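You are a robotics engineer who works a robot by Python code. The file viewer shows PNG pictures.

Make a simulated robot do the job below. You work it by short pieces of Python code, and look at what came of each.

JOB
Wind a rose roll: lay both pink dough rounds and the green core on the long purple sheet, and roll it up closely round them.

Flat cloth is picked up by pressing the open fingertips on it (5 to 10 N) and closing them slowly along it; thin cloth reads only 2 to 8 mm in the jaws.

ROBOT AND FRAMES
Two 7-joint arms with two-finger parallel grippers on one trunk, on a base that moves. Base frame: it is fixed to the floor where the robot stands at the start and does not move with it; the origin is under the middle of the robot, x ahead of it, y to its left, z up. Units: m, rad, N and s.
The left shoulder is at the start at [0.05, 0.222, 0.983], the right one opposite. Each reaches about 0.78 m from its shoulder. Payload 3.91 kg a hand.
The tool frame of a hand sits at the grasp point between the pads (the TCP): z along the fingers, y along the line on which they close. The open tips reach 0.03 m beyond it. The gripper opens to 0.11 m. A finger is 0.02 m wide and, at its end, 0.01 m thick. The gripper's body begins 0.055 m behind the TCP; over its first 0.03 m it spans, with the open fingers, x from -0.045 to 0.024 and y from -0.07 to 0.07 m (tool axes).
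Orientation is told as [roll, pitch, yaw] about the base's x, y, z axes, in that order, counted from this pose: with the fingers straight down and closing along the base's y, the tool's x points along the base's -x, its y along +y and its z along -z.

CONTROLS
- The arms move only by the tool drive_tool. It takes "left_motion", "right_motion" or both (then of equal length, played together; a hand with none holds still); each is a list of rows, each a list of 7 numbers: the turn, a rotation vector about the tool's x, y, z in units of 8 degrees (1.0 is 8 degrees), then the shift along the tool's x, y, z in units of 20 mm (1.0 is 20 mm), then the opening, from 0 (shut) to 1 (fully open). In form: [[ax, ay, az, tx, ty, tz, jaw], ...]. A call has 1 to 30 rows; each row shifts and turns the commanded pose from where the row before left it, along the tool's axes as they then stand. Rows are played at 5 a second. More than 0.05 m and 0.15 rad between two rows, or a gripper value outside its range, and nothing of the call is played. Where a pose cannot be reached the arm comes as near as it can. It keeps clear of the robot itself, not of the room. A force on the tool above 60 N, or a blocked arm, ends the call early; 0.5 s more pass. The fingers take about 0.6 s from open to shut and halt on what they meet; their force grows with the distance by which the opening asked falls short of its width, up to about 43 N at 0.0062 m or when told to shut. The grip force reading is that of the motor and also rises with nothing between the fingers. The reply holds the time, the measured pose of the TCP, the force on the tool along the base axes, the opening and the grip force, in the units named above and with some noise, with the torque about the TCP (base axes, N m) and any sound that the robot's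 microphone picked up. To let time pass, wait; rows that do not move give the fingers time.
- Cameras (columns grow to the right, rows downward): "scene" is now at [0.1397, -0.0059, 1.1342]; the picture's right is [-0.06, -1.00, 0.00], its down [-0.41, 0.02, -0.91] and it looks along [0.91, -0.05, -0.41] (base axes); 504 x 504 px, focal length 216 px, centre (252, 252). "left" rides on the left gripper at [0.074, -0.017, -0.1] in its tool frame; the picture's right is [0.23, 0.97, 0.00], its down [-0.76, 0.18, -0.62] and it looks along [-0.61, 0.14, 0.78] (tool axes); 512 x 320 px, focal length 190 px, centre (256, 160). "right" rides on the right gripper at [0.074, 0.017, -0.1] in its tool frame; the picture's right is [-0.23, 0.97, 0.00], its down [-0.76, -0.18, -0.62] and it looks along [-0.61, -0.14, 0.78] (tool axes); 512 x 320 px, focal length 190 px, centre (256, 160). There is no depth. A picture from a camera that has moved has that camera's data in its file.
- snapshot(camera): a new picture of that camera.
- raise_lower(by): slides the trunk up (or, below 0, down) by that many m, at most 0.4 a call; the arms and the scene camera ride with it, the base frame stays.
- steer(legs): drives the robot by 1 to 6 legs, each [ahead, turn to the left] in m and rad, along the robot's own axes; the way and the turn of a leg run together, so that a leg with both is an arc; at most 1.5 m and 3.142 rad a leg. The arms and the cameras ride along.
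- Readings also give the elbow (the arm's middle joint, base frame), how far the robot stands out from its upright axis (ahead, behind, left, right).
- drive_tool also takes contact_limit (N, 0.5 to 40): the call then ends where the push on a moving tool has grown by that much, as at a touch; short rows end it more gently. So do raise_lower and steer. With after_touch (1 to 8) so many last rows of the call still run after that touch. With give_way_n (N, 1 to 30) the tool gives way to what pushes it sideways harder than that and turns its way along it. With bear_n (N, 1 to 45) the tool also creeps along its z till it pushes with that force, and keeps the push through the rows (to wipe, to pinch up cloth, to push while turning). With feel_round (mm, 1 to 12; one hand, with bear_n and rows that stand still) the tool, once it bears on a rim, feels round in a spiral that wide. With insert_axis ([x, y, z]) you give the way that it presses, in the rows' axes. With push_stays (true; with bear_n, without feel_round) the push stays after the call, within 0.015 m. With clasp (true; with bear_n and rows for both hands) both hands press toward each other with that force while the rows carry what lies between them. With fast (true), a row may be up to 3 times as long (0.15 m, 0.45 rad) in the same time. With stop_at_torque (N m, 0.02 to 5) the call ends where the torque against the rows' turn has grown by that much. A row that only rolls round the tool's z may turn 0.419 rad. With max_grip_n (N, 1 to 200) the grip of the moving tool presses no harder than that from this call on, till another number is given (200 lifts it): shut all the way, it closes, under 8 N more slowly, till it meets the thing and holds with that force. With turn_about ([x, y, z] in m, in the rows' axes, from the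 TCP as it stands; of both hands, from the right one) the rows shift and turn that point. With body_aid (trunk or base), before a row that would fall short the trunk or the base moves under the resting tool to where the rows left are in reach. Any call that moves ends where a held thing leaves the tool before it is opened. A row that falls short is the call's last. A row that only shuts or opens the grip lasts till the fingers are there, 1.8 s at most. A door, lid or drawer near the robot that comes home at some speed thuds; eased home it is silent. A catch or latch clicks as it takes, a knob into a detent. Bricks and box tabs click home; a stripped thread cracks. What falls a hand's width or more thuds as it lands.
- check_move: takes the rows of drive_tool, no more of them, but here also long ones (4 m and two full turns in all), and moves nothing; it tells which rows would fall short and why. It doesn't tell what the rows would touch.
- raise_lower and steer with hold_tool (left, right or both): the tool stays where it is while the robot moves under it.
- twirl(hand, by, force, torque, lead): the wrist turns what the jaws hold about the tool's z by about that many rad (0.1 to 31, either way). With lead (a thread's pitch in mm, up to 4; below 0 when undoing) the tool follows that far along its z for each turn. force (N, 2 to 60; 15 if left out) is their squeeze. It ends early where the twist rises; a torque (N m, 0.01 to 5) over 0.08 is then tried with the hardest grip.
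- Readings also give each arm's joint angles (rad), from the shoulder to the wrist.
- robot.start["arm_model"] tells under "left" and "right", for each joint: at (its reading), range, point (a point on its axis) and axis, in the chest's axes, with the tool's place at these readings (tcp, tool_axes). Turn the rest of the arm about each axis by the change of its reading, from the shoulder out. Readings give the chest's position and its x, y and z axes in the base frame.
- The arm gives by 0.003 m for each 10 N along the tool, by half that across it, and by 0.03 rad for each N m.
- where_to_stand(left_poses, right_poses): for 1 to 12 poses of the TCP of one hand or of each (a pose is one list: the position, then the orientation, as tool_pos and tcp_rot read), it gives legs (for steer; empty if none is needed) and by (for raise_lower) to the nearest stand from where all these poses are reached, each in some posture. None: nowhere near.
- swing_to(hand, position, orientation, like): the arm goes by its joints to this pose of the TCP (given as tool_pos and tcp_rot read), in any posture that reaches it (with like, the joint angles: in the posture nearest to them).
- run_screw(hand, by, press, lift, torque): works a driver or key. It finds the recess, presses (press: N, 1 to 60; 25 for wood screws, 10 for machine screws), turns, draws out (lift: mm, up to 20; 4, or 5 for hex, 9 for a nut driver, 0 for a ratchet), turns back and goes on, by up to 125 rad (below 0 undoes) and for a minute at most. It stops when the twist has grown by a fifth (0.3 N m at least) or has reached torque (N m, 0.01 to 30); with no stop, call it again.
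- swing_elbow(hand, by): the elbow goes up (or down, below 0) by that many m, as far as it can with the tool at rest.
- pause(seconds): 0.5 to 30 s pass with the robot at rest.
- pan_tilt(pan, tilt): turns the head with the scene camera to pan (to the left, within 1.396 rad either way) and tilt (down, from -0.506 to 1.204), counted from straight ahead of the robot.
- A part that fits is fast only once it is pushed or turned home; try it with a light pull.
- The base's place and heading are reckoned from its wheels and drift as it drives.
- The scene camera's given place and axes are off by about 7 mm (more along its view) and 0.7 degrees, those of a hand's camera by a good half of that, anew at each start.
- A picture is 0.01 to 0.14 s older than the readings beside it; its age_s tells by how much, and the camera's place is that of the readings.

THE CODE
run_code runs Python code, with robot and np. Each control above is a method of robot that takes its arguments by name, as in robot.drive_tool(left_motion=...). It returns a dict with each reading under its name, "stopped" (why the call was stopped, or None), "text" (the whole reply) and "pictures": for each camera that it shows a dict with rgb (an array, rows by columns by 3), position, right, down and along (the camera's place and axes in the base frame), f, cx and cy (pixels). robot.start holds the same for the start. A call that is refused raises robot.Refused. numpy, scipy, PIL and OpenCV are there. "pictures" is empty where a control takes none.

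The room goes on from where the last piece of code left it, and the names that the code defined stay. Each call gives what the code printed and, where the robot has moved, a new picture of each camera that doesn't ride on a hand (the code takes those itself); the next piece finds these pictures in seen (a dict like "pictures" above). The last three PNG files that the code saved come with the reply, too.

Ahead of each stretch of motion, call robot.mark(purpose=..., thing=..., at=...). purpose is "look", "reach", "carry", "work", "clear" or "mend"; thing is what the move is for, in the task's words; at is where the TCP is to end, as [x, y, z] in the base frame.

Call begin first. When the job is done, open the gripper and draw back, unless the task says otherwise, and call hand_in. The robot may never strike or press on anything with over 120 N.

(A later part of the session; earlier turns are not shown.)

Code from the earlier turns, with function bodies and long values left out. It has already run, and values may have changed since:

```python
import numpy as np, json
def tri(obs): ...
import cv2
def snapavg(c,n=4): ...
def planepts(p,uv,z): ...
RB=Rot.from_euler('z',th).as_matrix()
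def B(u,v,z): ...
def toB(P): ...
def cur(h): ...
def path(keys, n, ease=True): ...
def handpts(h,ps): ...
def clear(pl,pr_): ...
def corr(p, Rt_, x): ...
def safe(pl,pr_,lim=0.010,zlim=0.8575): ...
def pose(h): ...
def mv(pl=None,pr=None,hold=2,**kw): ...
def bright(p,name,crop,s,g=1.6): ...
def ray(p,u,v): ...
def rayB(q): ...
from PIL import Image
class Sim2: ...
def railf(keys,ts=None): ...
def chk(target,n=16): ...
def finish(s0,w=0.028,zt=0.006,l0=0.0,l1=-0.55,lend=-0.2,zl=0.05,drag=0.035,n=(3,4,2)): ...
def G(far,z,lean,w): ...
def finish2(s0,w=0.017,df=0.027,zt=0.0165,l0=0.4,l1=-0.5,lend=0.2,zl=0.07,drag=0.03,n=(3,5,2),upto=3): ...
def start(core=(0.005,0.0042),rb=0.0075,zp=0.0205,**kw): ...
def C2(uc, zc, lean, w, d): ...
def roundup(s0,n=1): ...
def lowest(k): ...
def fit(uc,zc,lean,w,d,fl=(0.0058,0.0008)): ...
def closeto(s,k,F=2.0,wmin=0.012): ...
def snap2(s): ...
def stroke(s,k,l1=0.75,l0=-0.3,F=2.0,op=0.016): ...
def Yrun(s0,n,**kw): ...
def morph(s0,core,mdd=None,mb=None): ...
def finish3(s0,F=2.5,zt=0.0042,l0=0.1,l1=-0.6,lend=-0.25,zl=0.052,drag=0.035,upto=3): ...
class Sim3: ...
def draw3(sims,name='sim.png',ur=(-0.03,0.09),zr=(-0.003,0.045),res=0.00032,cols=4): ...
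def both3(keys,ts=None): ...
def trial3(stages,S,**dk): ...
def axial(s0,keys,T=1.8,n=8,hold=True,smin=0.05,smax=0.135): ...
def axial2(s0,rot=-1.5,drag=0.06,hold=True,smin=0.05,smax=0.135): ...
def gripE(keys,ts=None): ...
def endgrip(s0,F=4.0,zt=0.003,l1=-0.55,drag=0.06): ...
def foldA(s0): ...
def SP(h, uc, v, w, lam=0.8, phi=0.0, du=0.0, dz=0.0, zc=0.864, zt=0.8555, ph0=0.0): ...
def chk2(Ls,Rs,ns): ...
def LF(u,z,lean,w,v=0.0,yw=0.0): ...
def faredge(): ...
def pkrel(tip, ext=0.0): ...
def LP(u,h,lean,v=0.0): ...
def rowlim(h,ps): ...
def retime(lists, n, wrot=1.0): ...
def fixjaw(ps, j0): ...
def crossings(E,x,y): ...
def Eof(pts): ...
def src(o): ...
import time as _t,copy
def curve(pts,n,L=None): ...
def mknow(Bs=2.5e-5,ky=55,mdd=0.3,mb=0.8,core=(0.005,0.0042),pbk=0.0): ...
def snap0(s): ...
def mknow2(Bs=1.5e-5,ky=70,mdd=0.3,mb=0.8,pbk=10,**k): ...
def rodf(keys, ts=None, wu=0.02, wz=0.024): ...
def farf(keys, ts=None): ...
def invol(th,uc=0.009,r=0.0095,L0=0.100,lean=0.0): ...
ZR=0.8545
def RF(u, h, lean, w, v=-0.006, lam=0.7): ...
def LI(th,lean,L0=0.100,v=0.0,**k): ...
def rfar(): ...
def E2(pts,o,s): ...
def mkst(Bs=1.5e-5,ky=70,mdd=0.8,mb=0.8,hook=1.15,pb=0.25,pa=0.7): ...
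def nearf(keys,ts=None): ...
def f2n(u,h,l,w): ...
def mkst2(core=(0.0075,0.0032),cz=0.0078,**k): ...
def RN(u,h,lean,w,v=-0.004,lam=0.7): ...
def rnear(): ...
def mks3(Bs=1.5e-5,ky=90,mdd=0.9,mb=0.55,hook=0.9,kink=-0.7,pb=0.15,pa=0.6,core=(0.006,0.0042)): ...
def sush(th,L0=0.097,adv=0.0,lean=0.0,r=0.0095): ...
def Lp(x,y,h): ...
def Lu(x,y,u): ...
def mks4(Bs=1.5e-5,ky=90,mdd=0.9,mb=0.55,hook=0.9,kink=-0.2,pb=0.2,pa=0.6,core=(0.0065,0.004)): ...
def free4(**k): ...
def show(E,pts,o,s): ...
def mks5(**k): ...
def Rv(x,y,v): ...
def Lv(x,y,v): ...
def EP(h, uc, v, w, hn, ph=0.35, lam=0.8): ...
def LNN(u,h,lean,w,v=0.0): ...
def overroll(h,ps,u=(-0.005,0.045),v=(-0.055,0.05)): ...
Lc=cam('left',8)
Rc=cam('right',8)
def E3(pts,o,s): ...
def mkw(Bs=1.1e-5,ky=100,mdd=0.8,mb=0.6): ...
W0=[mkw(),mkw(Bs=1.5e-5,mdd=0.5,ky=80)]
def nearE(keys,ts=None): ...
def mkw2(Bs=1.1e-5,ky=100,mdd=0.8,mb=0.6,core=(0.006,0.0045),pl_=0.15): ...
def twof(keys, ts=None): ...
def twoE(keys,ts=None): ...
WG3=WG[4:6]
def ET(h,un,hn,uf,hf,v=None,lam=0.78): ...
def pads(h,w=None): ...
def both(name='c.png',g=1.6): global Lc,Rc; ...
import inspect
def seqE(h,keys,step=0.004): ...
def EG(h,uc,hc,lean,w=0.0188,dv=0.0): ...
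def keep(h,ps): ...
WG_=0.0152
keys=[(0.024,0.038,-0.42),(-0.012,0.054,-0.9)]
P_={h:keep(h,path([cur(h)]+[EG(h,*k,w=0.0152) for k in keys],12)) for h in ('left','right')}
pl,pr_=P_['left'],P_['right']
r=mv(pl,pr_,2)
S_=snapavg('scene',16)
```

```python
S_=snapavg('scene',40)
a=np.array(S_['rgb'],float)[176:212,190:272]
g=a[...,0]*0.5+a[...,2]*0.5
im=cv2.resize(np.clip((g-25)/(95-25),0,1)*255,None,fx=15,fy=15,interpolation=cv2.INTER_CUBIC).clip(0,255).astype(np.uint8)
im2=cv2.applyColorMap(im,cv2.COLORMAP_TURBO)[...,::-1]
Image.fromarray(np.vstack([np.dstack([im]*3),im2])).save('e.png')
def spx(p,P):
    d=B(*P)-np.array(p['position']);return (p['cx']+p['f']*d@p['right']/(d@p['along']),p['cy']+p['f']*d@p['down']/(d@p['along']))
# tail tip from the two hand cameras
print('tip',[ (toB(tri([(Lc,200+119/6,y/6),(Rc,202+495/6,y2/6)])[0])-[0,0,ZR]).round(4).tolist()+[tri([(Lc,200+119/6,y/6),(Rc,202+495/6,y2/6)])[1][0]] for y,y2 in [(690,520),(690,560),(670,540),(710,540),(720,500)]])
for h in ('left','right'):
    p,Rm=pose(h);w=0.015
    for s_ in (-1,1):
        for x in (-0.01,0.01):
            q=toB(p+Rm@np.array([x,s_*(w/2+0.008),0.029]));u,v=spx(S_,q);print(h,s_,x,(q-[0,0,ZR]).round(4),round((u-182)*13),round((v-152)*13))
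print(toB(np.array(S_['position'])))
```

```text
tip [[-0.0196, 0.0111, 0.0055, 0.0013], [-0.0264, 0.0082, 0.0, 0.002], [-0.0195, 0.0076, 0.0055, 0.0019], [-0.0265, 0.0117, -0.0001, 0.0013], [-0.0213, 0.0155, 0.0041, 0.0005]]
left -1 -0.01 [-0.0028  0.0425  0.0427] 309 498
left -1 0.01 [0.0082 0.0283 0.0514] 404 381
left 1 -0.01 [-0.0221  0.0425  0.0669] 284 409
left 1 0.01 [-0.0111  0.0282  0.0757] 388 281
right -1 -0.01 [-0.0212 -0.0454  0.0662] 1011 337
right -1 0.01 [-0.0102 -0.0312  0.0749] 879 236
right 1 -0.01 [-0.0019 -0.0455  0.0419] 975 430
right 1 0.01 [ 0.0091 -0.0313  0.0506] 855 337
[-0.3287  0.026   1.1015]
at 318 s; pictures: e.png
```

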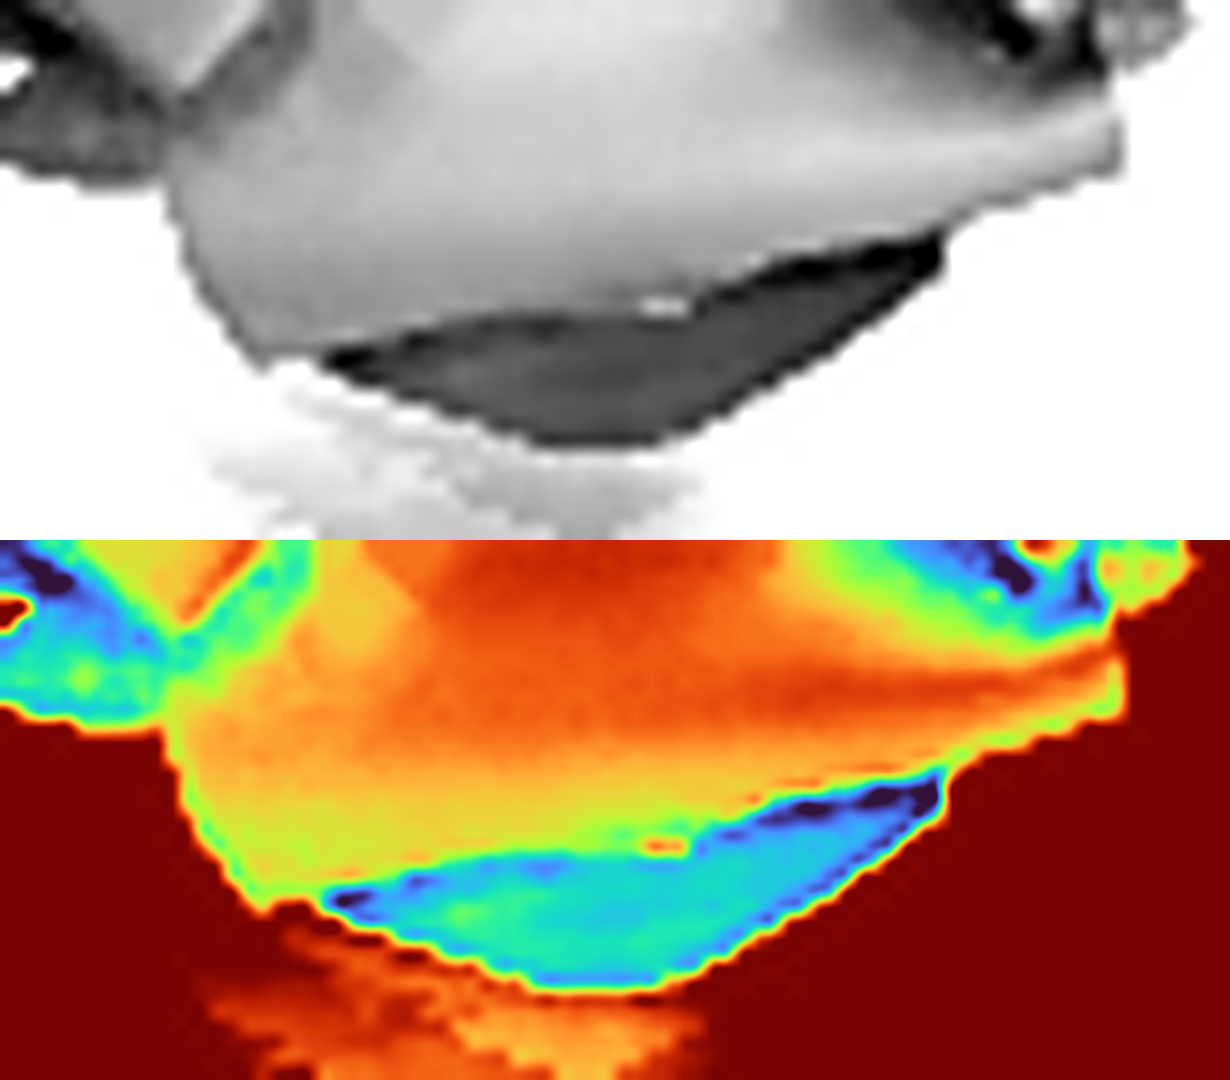

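```python
def sc(x,y): return (S_,182+(x+15)/13,152+(y+3)/13)
for o in ([sc(620,700),(Lc,200+119/6,690/6)],[sc(620,700),(Rc,202+495/6,520/6)],[sc(620,700),(Lc,200+119/6,690/6),(Rc,202+495/6,520/6)],[sc(88,425),(Lc,200+280/6,1028/6)],[sc(1138,325),(Rc,202+370/6,978/6)]):
    P,e=tri(o);print((toB(P)-[0,0,ZR]).round(4),e)
def rayat(o,us):
    p,d=ray(*o);p=toB(p);d=d@RB
    return [((p+d*(u-p[0])/d[0])-[0,0,ZR]).round(4).tolist() for u in us]
for nm,xy in dict(tip=(620,700),loopL=(330,630),loopM=(600,570),loopR=(1075,460),tailR=(920,545),pink=(660,585),top=(620,150)).items():
    print(nm,rayat(sc(*xy),(-0.04,-0.03,-0.02,-0.01,0.0,0.02)))
```

```text
[-0.0133  0.0084  0.0106] [0.0051, 0.0051]
[-0.0131  0.0048  0.0132] [0.0012, 0.0012]
[-0.0143  0.0081  0.0109] [0.0048, 0.0055, 0.0011]
[-0.0056  0.0654  0.0571] [0.0, 0.0]
[-0.0059 -0.0664  0.0563] [0.0014, 0.0014]
tip [[-0.04, 0.0056, 0.0325], [-0.03, 0.0049, 0.0251], [-0.02, 0.0042, 0.0176], [-0.01, 0.0035, 0.0102], [0.0, 0.0027, 0.0028], [0.02, 0.0013, -0.0121]]
loopL [[-0.04, 0.0392, 0.0474], [-0.03, 0.0397, 0.0405], [-0.02, 0.0402, 0.0336], [-0.01, 0.0406, 0.0267], [-0.0, 0.0411, 0.0197], [0.02, 0.042, 0.0059]]
loopM [[-0.04, 0.0066, 0.0516], [-0.03, 0.0059, 0.0448], [-0.02, 0.0052, 0.0381], [-0.01, 0.0045, 0.0313], [0.0, 0.0039, 0.0245], [0.02, 0.0025, 0.011]]
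loopR [[-0.04, -0.0513, 0.0596], [-0.03, -0.054, 0.0531], [-0.02, -0.0567, 0.0466], [-0.01, -0.0593, 0.0402], [0.0, -0.062, 0.0337], [0.02, -0.0674, 0.0207]]
tailR [[-0.04, -0.0324, 0.0502], [-0.03, -0.0344, 0.0433], [-0.02, -0.0365, 0.0365], [-0.01, -0.0385, 0.0297], [0.0, -0.0405, 0.0229], [0.02, -0.0446, 0.0093]]
pink [[-0.04, -0.0005, 0.0486], [-0.03, -0.0014, 0.0417], [-0.02, -0.0023, 0.0348], [-0.01, -0.0032, 0.028], [0.0, -0.0041, 0.0211], [0.02, -0.006, 0.0073]]
top [[-0.04, 0.0004, 0.103], [-0.03, -0.0005, 0.098], [-0.02, -0.0014, 0.093], [-0.01, -0.0023, 0.088], [0.0, -0.0032, 0.083], [0.02, -0.005, 0.073]]
at 318 s; pictures: none, as the robot has not moved
```

```python
t0=_t.time();WH=[]
for s0 in WG3:
    s=copy.deepcopy(s0);s.snaps=[]
    g0=(0.0345,0.0335,-0.0526,0.01903)
    for k in range(1,5):
        s.cores[1]=(0.0005,0.0072-0.0019*k/4);w0=0.019-0.0038*(k-1)/4;w1=0.019-0.0038*k/4
        s.run(gripE([g0[:3]+(w0,),g0[:3]+(w1,)]),0.04,0)
    s.run(gripE([g0[:3]+(0.0152,),(0.02,0.045,-0.42,0.0152),(-0.012,0.054,-0.9,0.0152)]),1.0,1)
    s.run(gripE([(-0.012,0.054,-0.9,0.0152)]*2),0.2,1)
    WH.append(s);print(s.turns(),s.cz,s.X[0])
draw3(WH,ur=(-0.05,0.04),zr=(-0.003,0.09),res=0.00025,cols=4);print(_t.time()-t0)
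```

```text
537 [-0.0108+0.0562j  0.9897+0.0563j] [-0.0132  0.0096]
472 [0.0219+0.0074j 1.0219+0.0071j] [0.0289 0.0211]
9.55635380744934
at 318 s; pictures: sim.png
```

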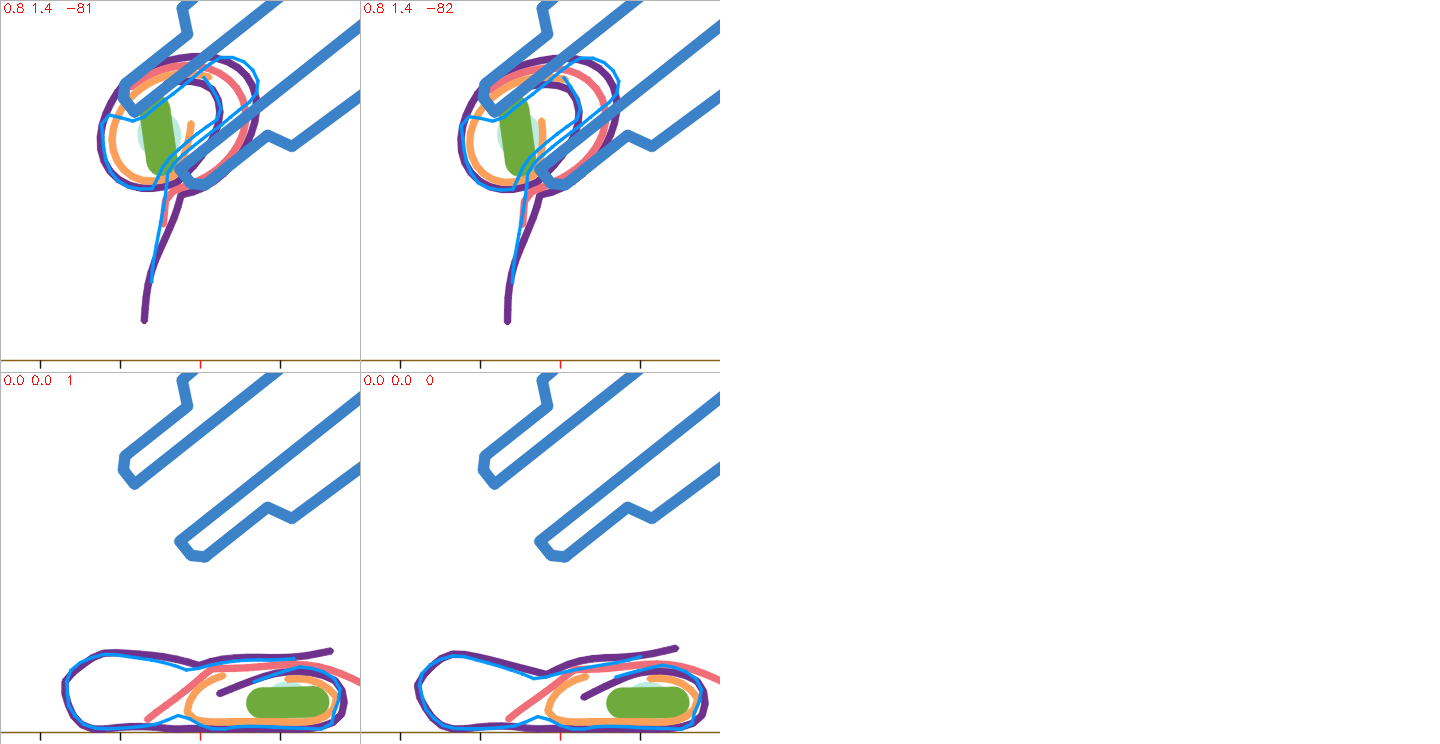

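```python
def slipped(s0,amt=0.008):
    s=copy.deepcopy(s0);Z=s.X@np.array([1,1j]);dirn=np.exp(1j*np.radians(245))
    for k,off in ((0,0),(3,s.OFF),(2,0)):
        ii=np.nonzero(s.id==k)[0];z=Z[ii]-off;c=s.cz[0]
        ang=np.degrees(np.unwrap(np.angle(z-c)));
        if k!=2: base=ang-ang[0]+(np.degrees(np.angle(z[0]-c))%360)
        else: base=ang-ang[0]+(np.degrees(np.angle(z[0]-c))%360)+360
        x=np.clip((base-(360+150))/(135),0,1);zz=z+amt*np.sin(np.pi*x)**1.5*dirn
        L0=np.r_[0,np.cumsum(abs(np.diff(z)))];L1=np.r_[0,np.cumsum(abs(np.diff(zz)))]
        Z[ii]=np.interp(L0,L1,zz.real)+1j*np.interp(L0,L1,zz.imag)+off
    s.X=np.c_[Z.real,Z.imag];s.th0=Sim2.angles(s);s.V*=0;s.H*=0;s.snaps=[]
    s.run(gripE([(-0.012,0.054,-0.9,0.0152)]*2),0.25,1);return s
WS=slipped(WH[0],0.009);print(WS.turns())
w=0.0152;g0=(-0.012,0.054,-0.9,w)
LA=[g0,(-0.012,0.042,-0.9,w),(0.003,0.036,-0.9,w),(0.018,0.024,-0.8,w),(0.028,0.0125,-0.55,w)]
LB=[g0,(-0.012,0.042,-0.9,w),(0.003,0.036,-0.9,w),(0.012,0.026,-0.85,w),(0.004,0.0125,-0.55,w)]
def opn_(k,wf=0.056):
    u,h,l,w=k;uf,hf=u+w/2*np.cos(l),h+w/2*np.sin(l)
    return [k,(uf+0.004-0.018*np.cos(-0.4),hf+0.018*np.sin(0.4),-0.4,0.036),(uf+0.010-wf/2*np.cos(-0.25),hf+0.001+wf/2*np.sin(0.25),-0.25,wf)]
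def laytry(S,lays,name='sim.png'):
    out=[];t0=_t.time()
    for s0 in S:
        for L_ in lays:
            s=copy.deepcopy(s0);s.snaps=s.snaps[-1:];s.run(gripE(L_),1.6,6);s.run(gripE(opn_(L_[-1])),0.6,2);s.run(lambda x:[],0.5,1);out.append(s)
            Z=s.X[s.id==0];print(s.turns(),np.ptp(Z[:,0]).round(4),Z[:,1].max().round(4),abs(Z@[1,1j]-s.cz[0]).max().round(4))
    draw3(out,name,ur=(-0.05,0.07),zr=(-0.003,0.085),res=0.00042,cols=5);print(_t.time()-t0);return out
WL=laytry([WS],[LA,LB])
```

```text
491
519 0.0588 0.0248 0.0425
601 0.0535 0.0287 0.0305
21.248985767364502
at 318 s; pictures: sim.png
```

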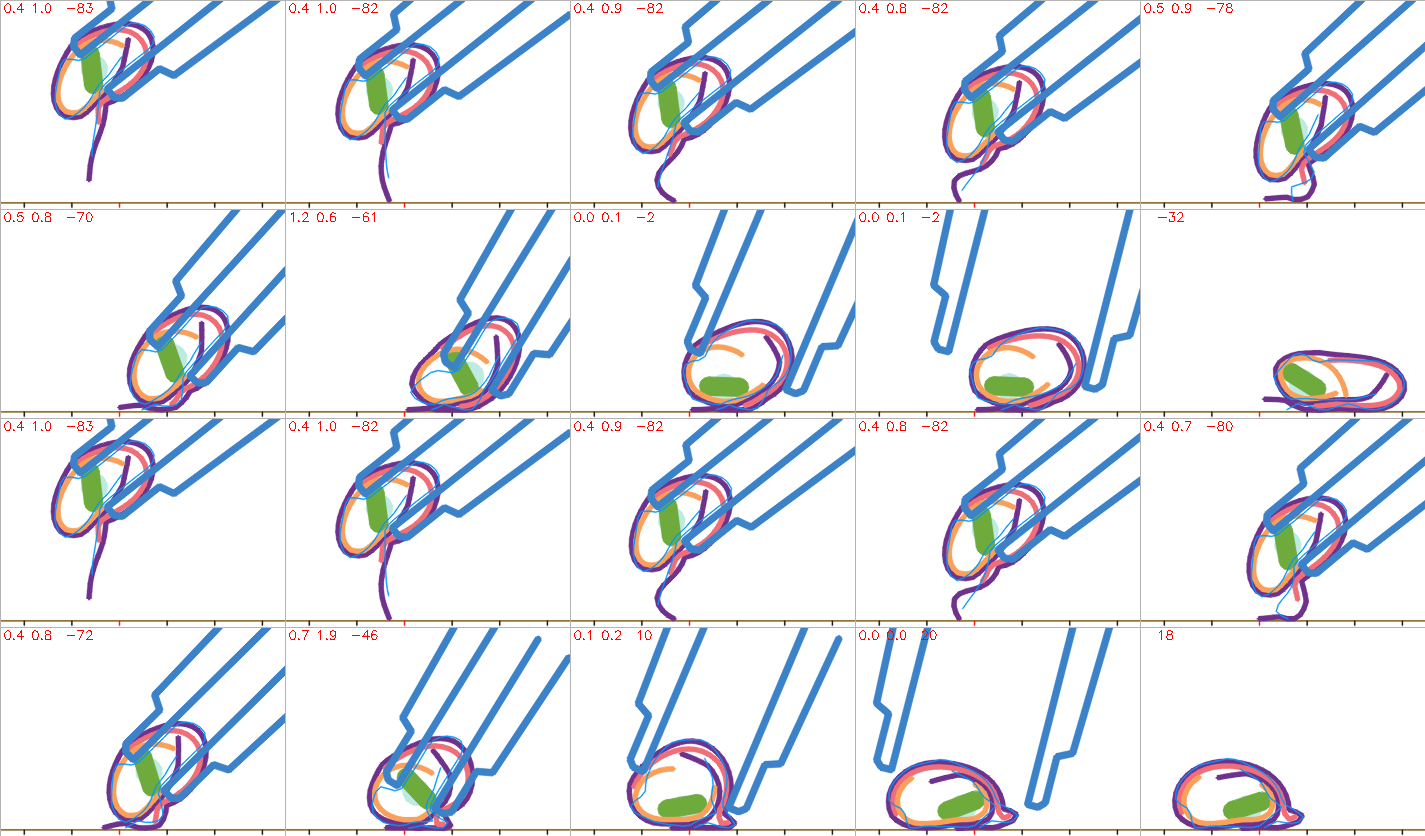

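```python
WS2=slipped(WH[0],0.013);print(WS2.turns())
w=0.0152;g0=(-0.012,0.054,-0.9,w)
BK=[g0,(0.025,0.057,-0.3,w),(0.045,0.05,0.25,w),(0.036,0.036,0.25,w),(0.027,0.023,0.15,w)]
def runs(S,stages,name='sim.png',keepn=0,**dk):
    out=[];t0=_t.time()
    for s0 in S:
        s=copy.deepcopy(s0);s.snaps=s.snaps[len(s.snaps)-keepn:]
        for f,T,n in stages: s.run(f if f else (lambda x:[]),T,n)
        Z=s.X[s.id==0];out.append(s);print(s.turns(),'u',Z[:,0].min().round(4),Z[:,0].max().round(4),'top',Z[:,1].max().round(4),'core',np.round(s.cz[0],4))
    d=dict(ur=(-0.03,0.10),zr=(-0.003,0.085),res=0.00045,cols=5);d.update(dk);draw3(out,name,**d);print('time',round(_t.time()-t0));return out
WB=runs([WS,WS2],[(gripE(BK),1.6,3),(gripE([BK[-1],(0.025,0.012,0.05,w),(0.025,0.005,-0.05,w)]),0.8,2)],keepn=0)
```

```text
484
359 u -0.0009 0.0935 top 0.0205 core (0.0344+0.0092j)
350 u -0.0137 0.0673 top 0.0208 core (0.0139+0.0071j)
time 16
at 318 s; pictures: sim.png
```

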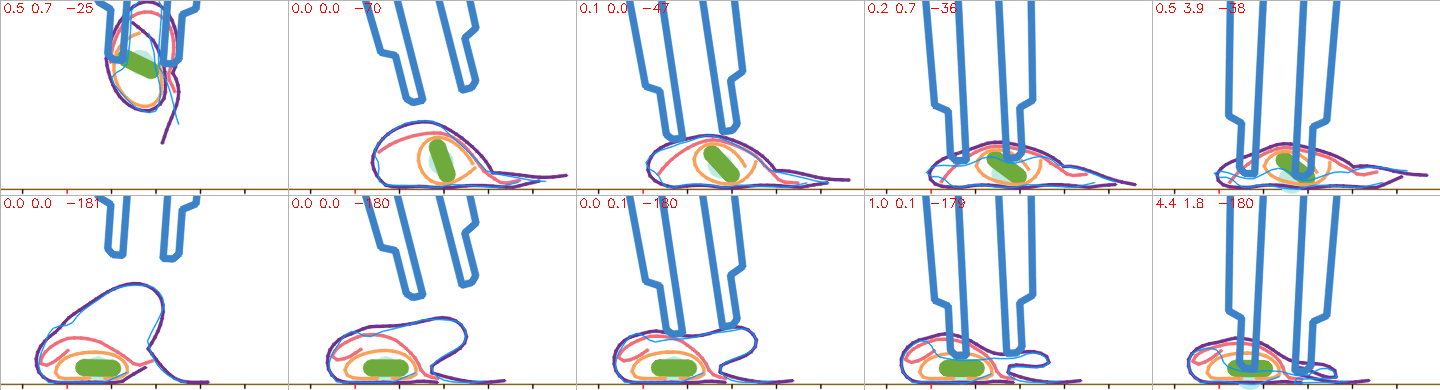

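```python
def shrink(s,k0,w1,r1,n=4,T=0.05):
    r0=s.cores[1,1];w0=k0[3]
    for k in range(1,n+1):
        s.cores[1]=(0.0005,r0+(r1-r0)*k/n)
        s.run(gripE([k0[:3]+(w0+(w1-w0)*(k-1)/n,),k0[:3]+(w0+(w1-w0)*k/n,)]),T,0)
t0=_t.time();WH2=[]
G3r=[(-0.002,0.012,0.058,0.018),(0.0,0.0015,0.054,0.0035),(0.004,0.001,0.047,0.0028),(0.016,0.003,0.046,0.003),(0.025,0.0025,0.044,0.0025)]
for s0 in W0:
    s=copy.deepcopy(s0);s.snaps=[];s.par['mf']=1.2;s.run(twoE(G3r),0.9,0)
    k0=(0.0345,0.0025,0.0,0.019);shrink(s,k0,0.0152,0.0056)
    s.run(gripE([k0[:3]+(0.0152,)]*2),0.05,1)
    s.run(gripE([k0[:3]+(0.0152,),(0.034,0.019,-0.12,0.0152),(0.02,0.04,-0.45,0.0152),(-0.012,0.054,-0.9,0.0152)]),1.2,2)
    WH2.append(s);print(s.turns(),s.cz,s.X[0])
WSS=[slipped(WH2[0],0.009),slipped(WH2[0],0.013),slipped(WH2[1],0.009)]
draw3(WH2+WSS,ur=(-0.05,0.09),zr=(-0.003,0.09),res=0.0005,cols=3);print(_t.time()-t0)
```

```text
540 [-0.0092+0.0573j  0.9913+0.0575j] [-0.0135  0.0102]
549 [-0.0091+0.0574j  0.9917+0.0577j] [-0.0146  0.0106]
29.326547622680664
at 318 s; pictures: sim.png
```

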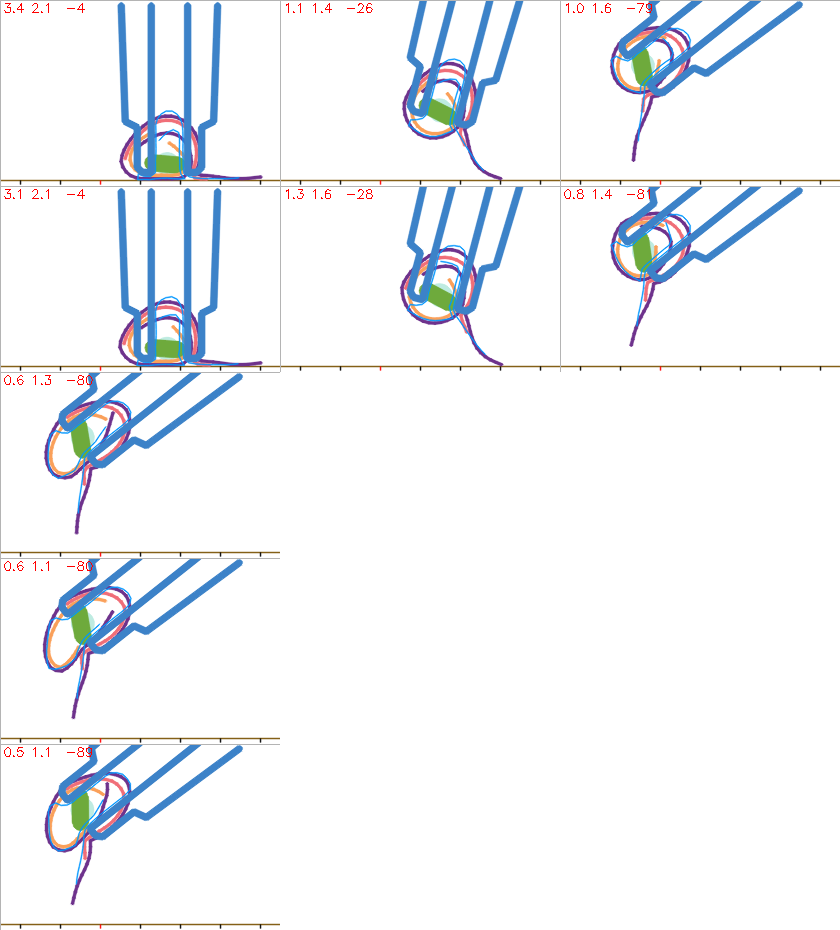

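```python
w=0.0152;g0=(-0.012,0.054,-0.9,w)
BK=[g0,(-0.004,0.047,-0.55,w),(-0.008,0.035,-0.25,w),(-0.016,0.023,-0.05,w),(-0.016,0.012,0,w),(-0.016,0.003,0,w)]
n0=-0.0236;f0=-0.0084
TK=[(n0,0.003,f0,0.003),(n0-0.002,0.003,f0+0.004,0.0024),(n0-0.002,0.003,f0+0.026,0.0024)]
RT=[TK[-1],(n0-0.002,0.003,f0+0.026,0.012),(n0-0.002,0.003,f0+0.012,0.014),(n0-0.002,0.003,f0+0.007,0.003),(n0,0.003,f0,0.003)]
WB=runs(WSS,[(gripE(BK),1.4,4),(twoE(TK),0.7,2),(twoE(RT),1.0,4)],ur=(-0.06,0.07),zr=(-0.003,0.065))
```

```text
469 u -0.0394 0.0255 top 0.0299 core (-0.0174+0.0076j)
478 u -0.0405 0.0426 top 0.026 core (-0.0182+0.0088j)
484 u -0.0417 0.0363 top 0.0313 core (-0.0177+0.0074j)
time 45
at 318 s; pictures: sim.png
```

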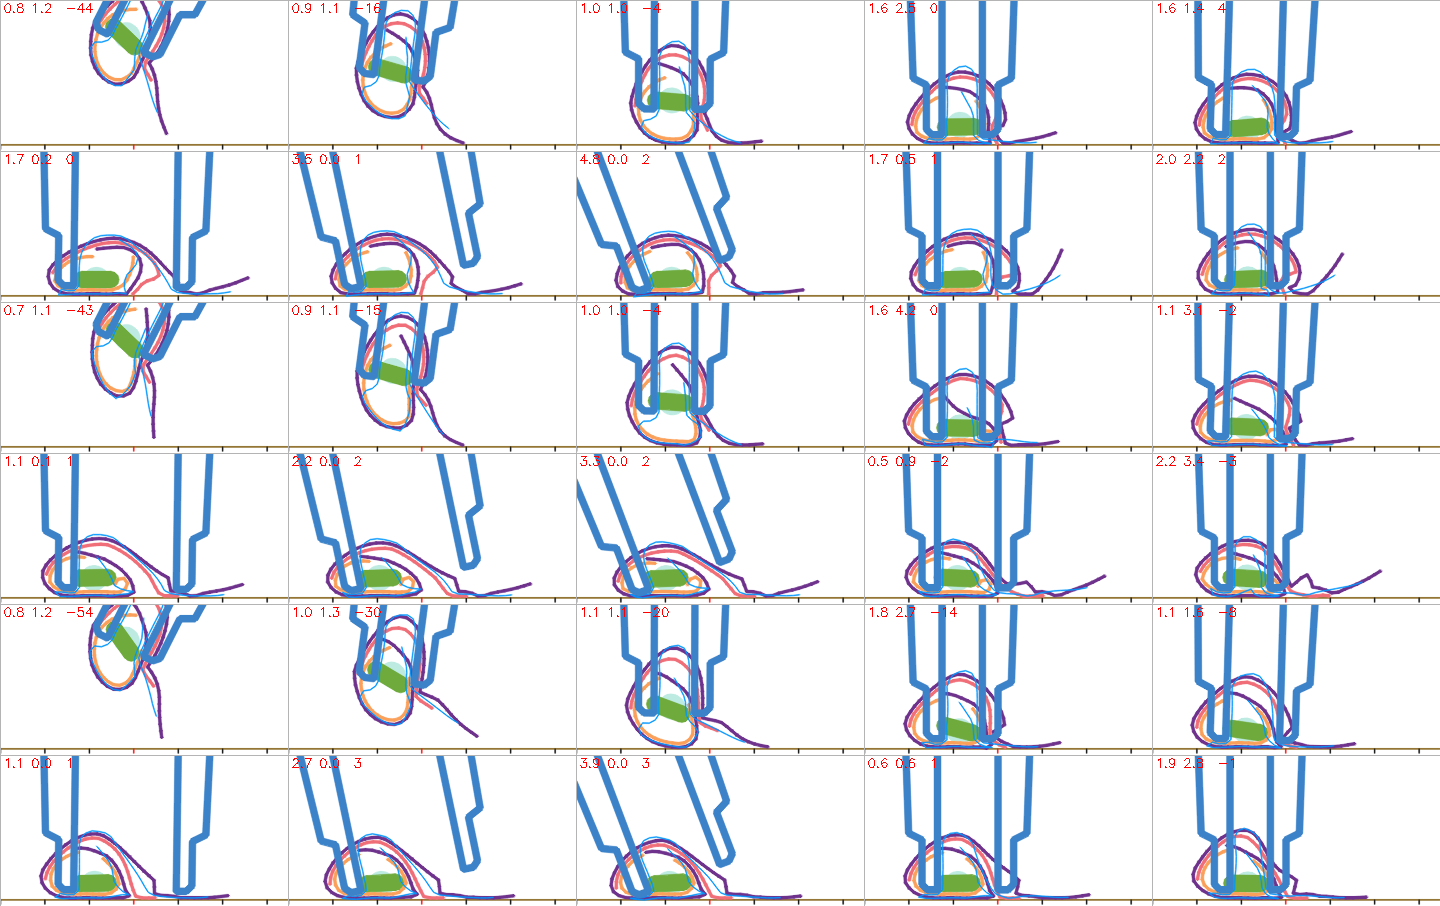

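```python
PU=[(-0.002,0.012,0.058,0.018),(0.0,0.0015,0.054,0.0035),(0.004,0.001,0.047,0.0028),(0.016,0.003,0.046,0.003),(0.022,0.0035,0.045,0.003)]
TK=[PU[-1],(0.022,0.0035,0.049,0.0017),(0.022,0.0035,0.072,0.0017)]
RT=[TK[-1],(0.022,0.004,0.072,0.012),(0.022,0.004,0.056,0.016),(0.022,0.004,0.050,0.003),(0.024,0.003,0.043,0.003)]
WT=runs(W0,[(twoE(PU),0.9,1),(twoE(TK),0.7,1),(twoE(RT),1.0,3)],'a.png',ur=(-0.01,0.12),zr=(-0.003,0.05))
w=0.0152;g0=(-0.012,0.054,-0.9,w)
pre=[g0,(-0.012,0.042,-0.9,w),(0.008,0.037,-0.9,w)]
LC=pre+[(0.016,0.025,-0.85,w),(0.017,0.012,-0.6,w)]
LD=pre+[(0.016,0.025,-0.85,w),(0.011,0.012,-0.6,w)]
WL=laytry([WSS[0],WSS[2]],[LC,LD],'b.png')
```

```text
501 u 0.0121 0.0942 top 0.0246 core (0.0319+0.008j)
523 u 0.0111 0.0912 top 0.0263 core (0.0324+0.0081j)
time 22
619 0.0485 0.03 0.0308
612 0.053 0.028 0.0304
623 0.0504 0.0286 0.03
623 0.0495 0.029 0.0289
41.95738363265991
at 318 s; pictures: a.png, b.png
```

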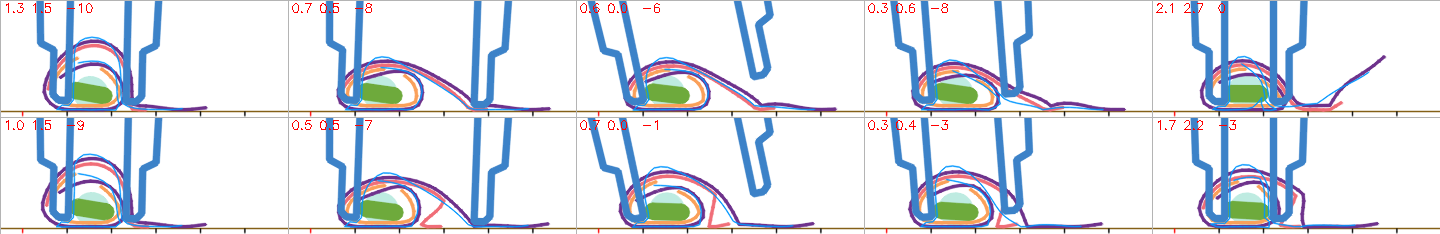

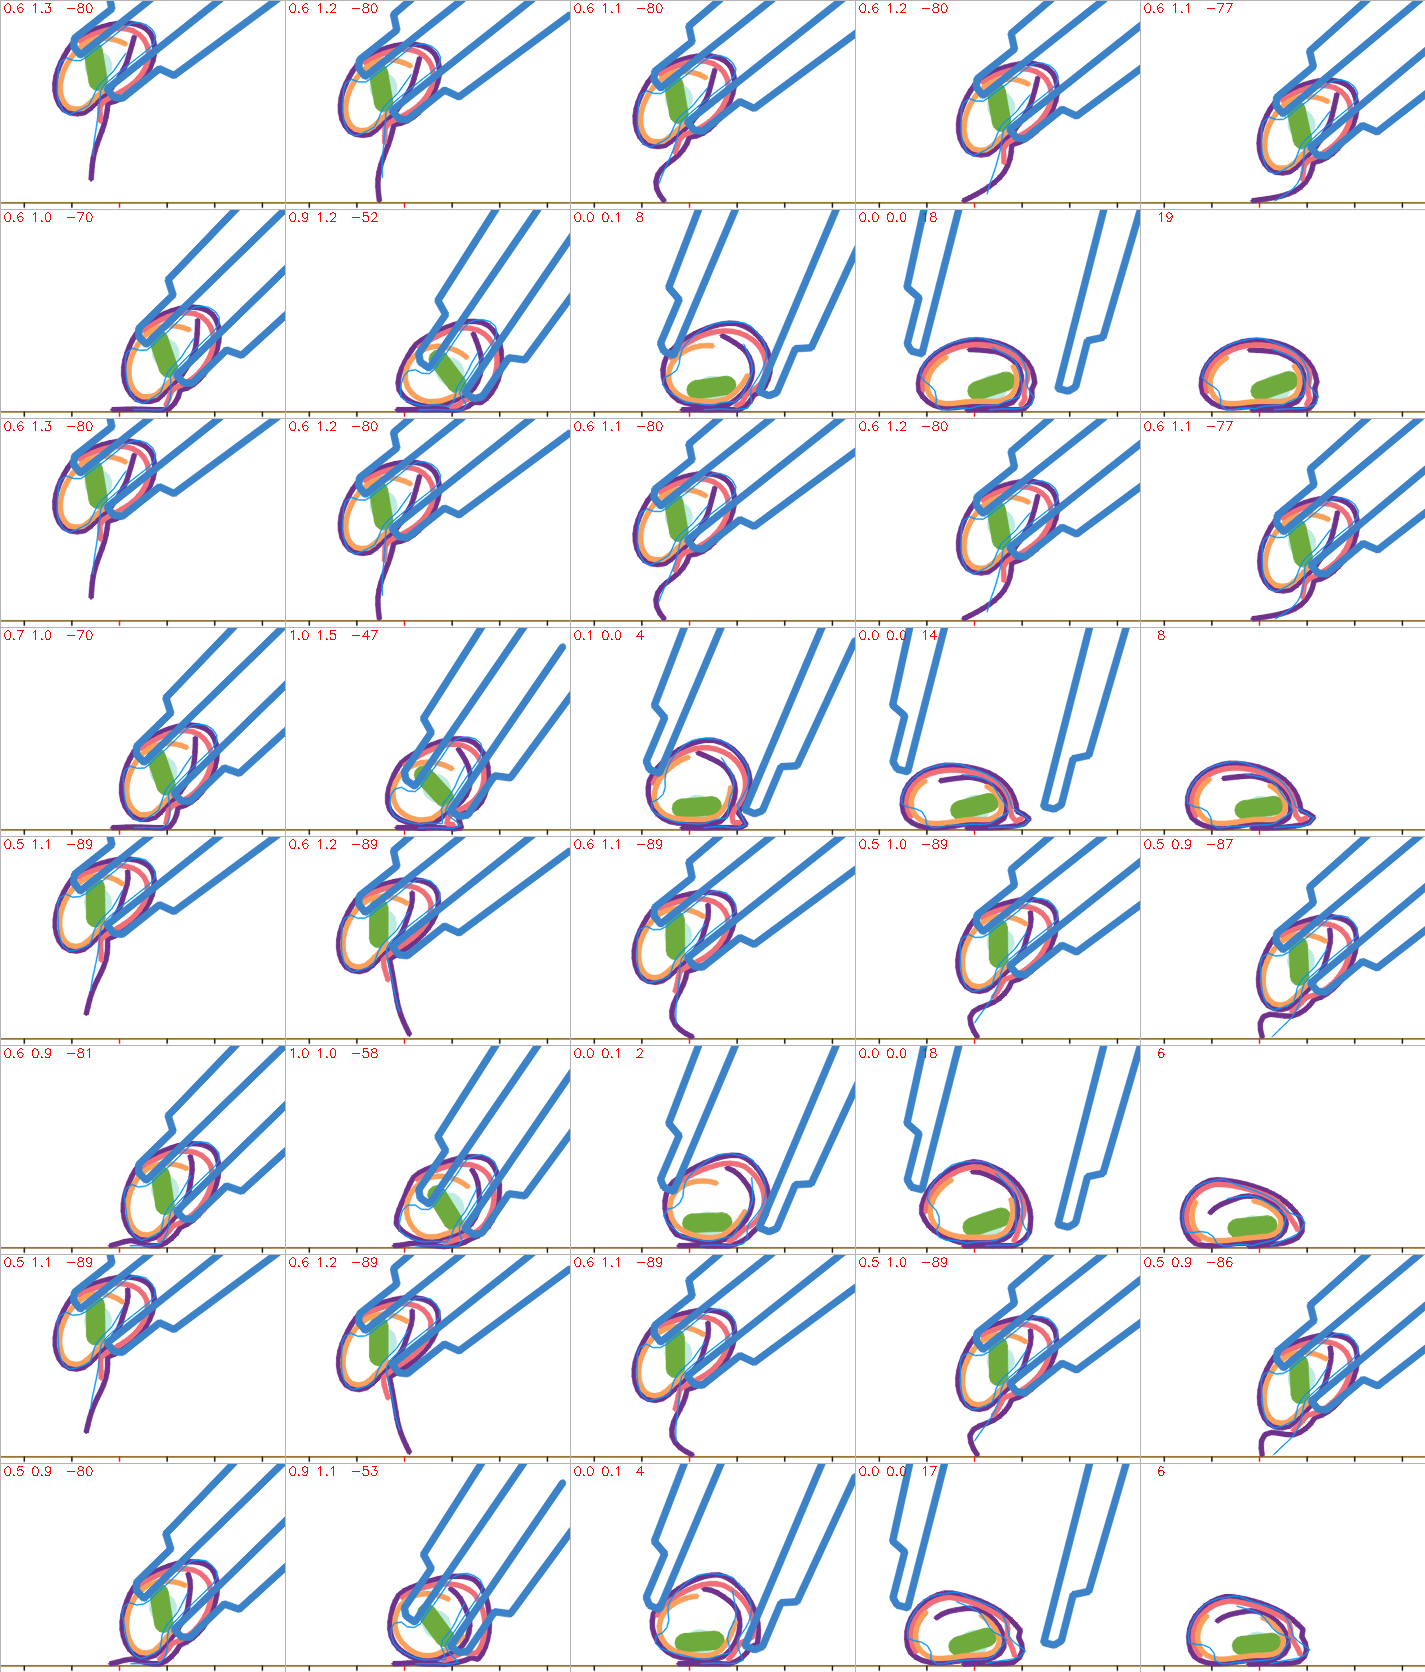

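```python
keys=[(-0.009,0.0435,-0.9),(0.008,0.0375,-0.89),(0.017,0.032,-0.87)]
P_={h:keep(h,path([cur(h)]+[EG(h,*k,w=0.0152) for k in keys],10)) for h in ('left','right')}
pl,pr_=P_['left'],P_['right']
print(rowlim('left',pl),rowlim('right',pr_));safe(pl,pr_,0.005,0.8575)
print('max u',max(toB(handpts(h,P_[h][-1]))[:,0].max() for h in P_))
robot.mark(purpose='carry',thing='the wound roll: lay it on its loose end',at=[float(x) for x in pr_[-1][0]])
r=mv(pl,pr_,2)
print(pads('left'),pads('right'));print({k:v for k,v in r.items() if 'grip' in k})
both()
S_=snapavg('scene',16);bright(S_,'s.png',(182,158,278,224),13,2.0)
```

```text
(np.float64(0.007), np.float64(0.0059)) (np.float64(0.007), np.float64(0.0058))
clearance 0.058 lowest 0.8652 every row is in reach
max u 0.20854430400261095
t 320.2 stopped None
left residual [ 0.0002 -0.0003 -0.002 ]
left F [-0.34 -0.53 -0.59] w 0.0146
right residual [ 0.0005 -0.0005 -0.    ]
right F [ 0.08 -0.11 -0.48] w 0.0157
pad edge [0.0167 0.0345 0.8962] tipL [0.0214 0.0345 0.8907] tipR [ 0.0225 -0.0378  0.8905]
[[0.0117, 0.0409, 0.0372], [0.0215, 0.0409, 0.0256]] [[0.0128, -0.0442, 0.0378], [0.0226, -0.0442, 0.0262]]
{'left_gripper_force': 0.7, 'right_gripper_force': 1.0}
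at 320 s; pictures: scene, c.png, s.png
```

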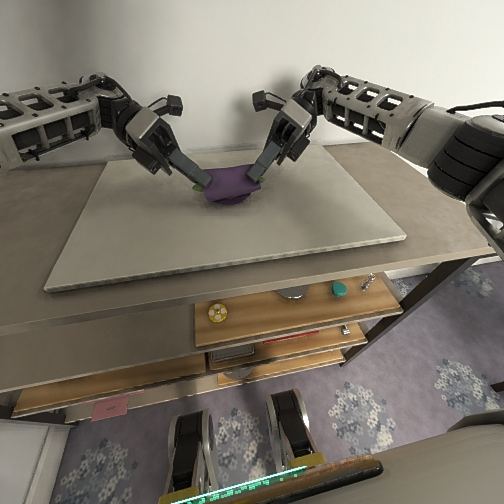

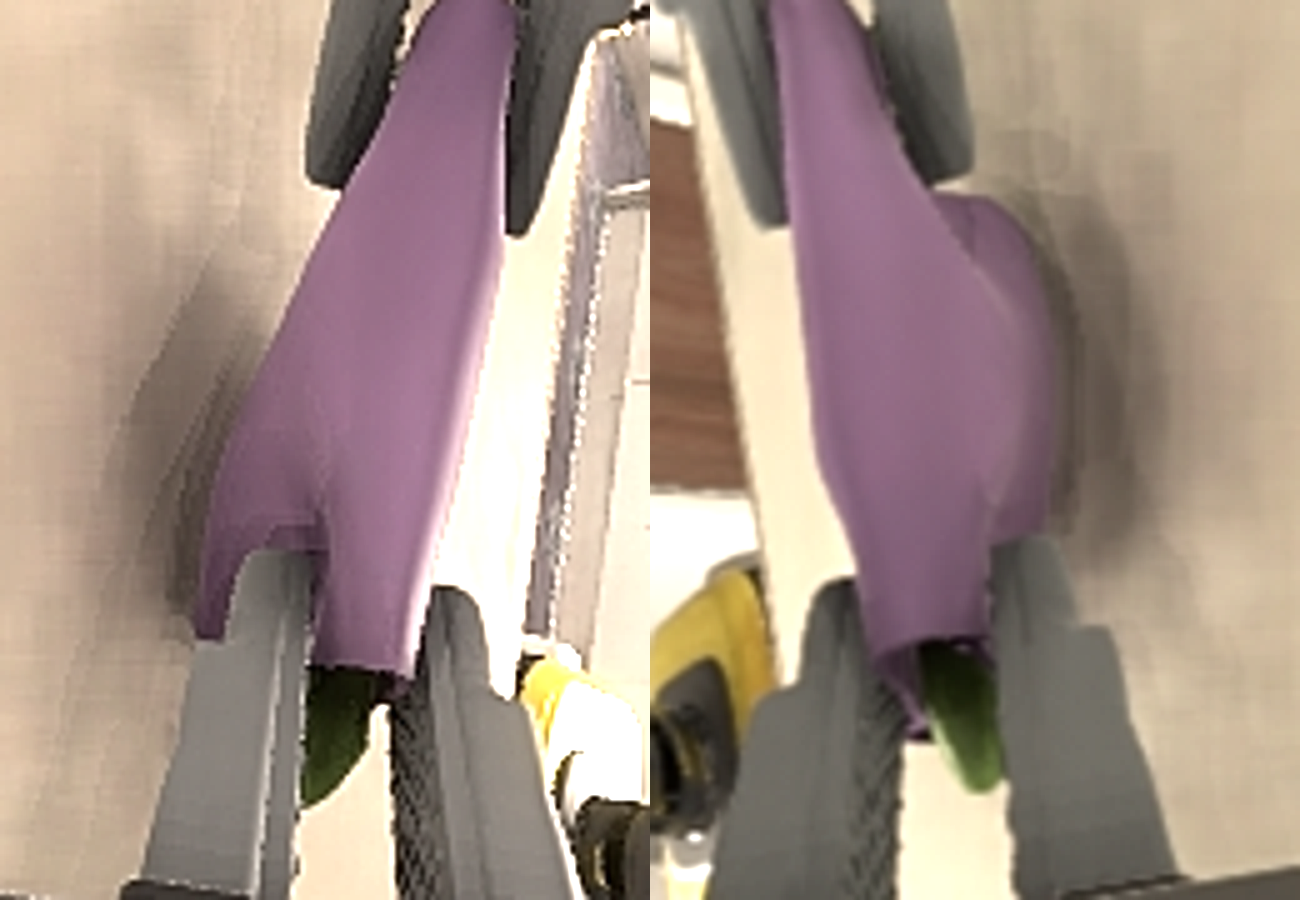

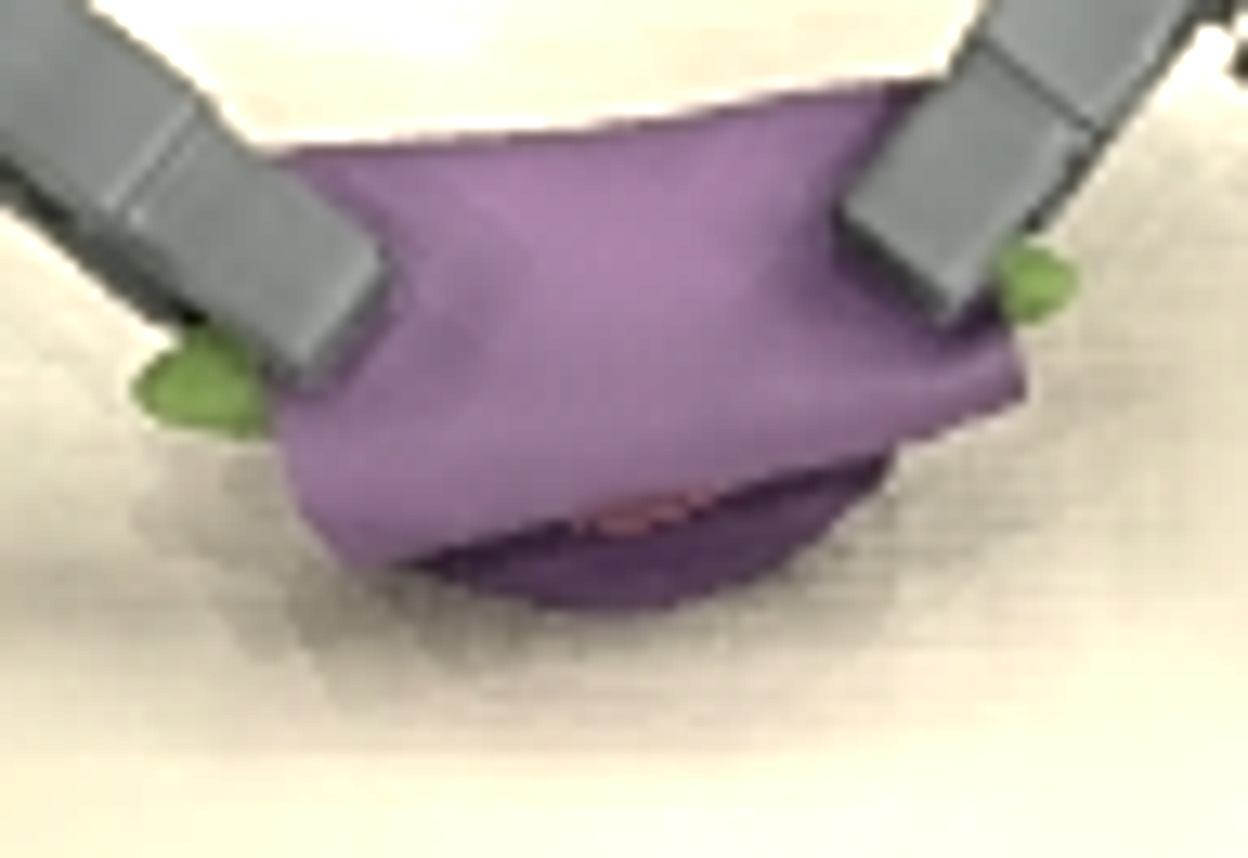

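```python
def sc(x,y): return (S_,182+(x+15)/13,158+(y+3)/13)
def rayh(o,hs):
    p,d=ray(*o);p=toB(p);d=d@RB
    return [((p+d*(h_+ZR-p[2])/d[2])-[0,0,ZR]).round(4).tolist() for h_ in hs]
for nm,xy in dict(tip=(630,612),loopL=(360,568),loopM=(620,505),loopR=(1025,398),tailR=(890,465),pink=(630,535)).items():
    print(nm,rayh(sc(*xy),(0.001,0.005,0.01,0.015,0.02)))
w=0.0152;g0=(-0.012,0.054,-0.9,w)
pre=[g0,(-0.009,0.0435,-0.9,w),(0.008,0.0375,-0.89,w),(0.017,0.032,-0.87,w)]
WP=runs([WSS[0],WSS[1],WSS[2]],[(gripE(pre),1.2,1)],'a.png',ur=(-0.03,0.07),zr=(-0.003,0.07),res=0.00025,cols=1)
```

```text
tip [[0.0045, 0.0009, 0.001], [-0.0009, 0.0013, 0.005], [-0.0077, 0.0018, 0.01], [-0.0145, 0.0023, 0.015], [-0.0212, 0.0028, 0.02]]
loopL [[0.0224, 0.0382, 0.001], [0.0167, 0.038, 0.005], [0.0095, 0.0378, 0.01], [0.0024, 0.0375, 0.015], [-0.0047, 0.0373, 0.02]]
loopM [[0.0309, -0.001, 0.001], [0.0251, -0.0006, 0.005], [0.0178, -0.0, 0.01], [0.0104, 0.0005, 0.015], [0.0031, 0.0011, 0.02]]
loopR [[0.0475, -0.0668, 0.001], [0.0414, -0.0653, 0.005], [0.0337, -0.0634, 0.01], [0.0261, -0.0615, 0.015], [0.0184, -0.0596, 0.02]]
tailR [[0.0336, -0.0427, 0.001], [0.0277, -0.0415, 0.005], [0.0203, -0.0401, 0.01], [0.0129, -0.0387, 0.015], [0.0056, -0.0373, 0.02]]
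pink [[0.0231, -0.0015, 0.001], [0.0174, -0.0011, 0.005], [0.0102, -0.0005, 0.01], [0.0031, 0.0001, 0.015], [-0.0041, 0.0006, 0.02]]
519 u 0.0003 0.0433 top 0.054 core (0.0191+0.0353j)
503 u -0.0001 0.0433 top 0.0538 core (0.0192+0.035j)
518 u 0.0019 0.0432 top 0.0542 core (0.0186+0.0353j)
time 14
at 320 s; pictures: a.png
```

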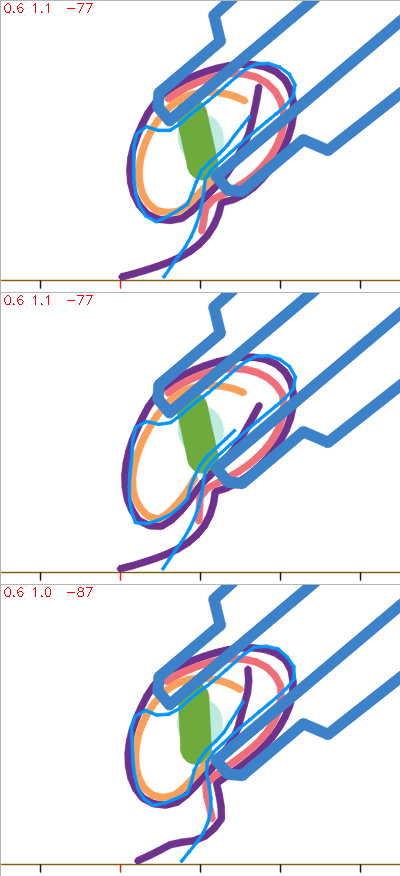

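```python
keys=[(0.0195,0.0245,-0.80),(0.0195,0.018,-0.68),(0.018,0.013,-0.56)]
P_={h:keep(h,path([cur(h)]+[EG(h,*k,w=0.0152) for k in keys],8)) for h in ('left','right')}
pl,pr_=P_['left'],P_['right']
print(rowlim('left',pl),rowlim('right',pr_),[clear(a,b)[2] for a,b in zip(pl,pr_)]);safe(pl,pr_,0.005,0.8575)
robot.mark(purpose='carry',thing='the wound roll: set it down on its loose end',at=[float(x) for x in pr_[-1][0]])
r=mv(pl,pr_,2,contact_limit=8)
print(pads('left'),pads('right'));print({k:v for k,v in r.items() if 'grip' in k})
both()
S_=snapavg('scene',16);bright(S_,'s.png',(182,162,278,228),13,2.0)
```

```text
(np.float64(0.054), np.float64(0.0025)) (np.float64(0.055), np.float64(0.0027)) [0.8644, 0.8636, 0.8638, 0.8625, 0.8606, 0.8591, 0.8581, 0.8576]
clearance 0.058 lowest 0.8576 every row is in reach
t 322.4 stopped None
left residual [-0.0004  0.0002  0.0015]
left F [-0.07 -0.22  0.4 ] w 0.0146
right residual [-0.0007 -0.0006 -0.0008]
right F [ 0.31 -0.25 -0.09] w 0.0157
pad edge [0.0145 0.0347 0.878 ] tipL [0.0207 0.0347 0.8741] tipR [ 0.0216 -0.0378  0.8726]
[[0.0109, 0.0411, 0.0176], [0.0238, 0.0411, 0.0095]] [[0.0118, -0.0442, 0.0168], [0.0247, -0.0442, 0.0087]]
{'left_gripper_force': 1.4, 'right_gripper_force': 1.5}
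at 322 s; pictures: scene, c.png, s.png
```

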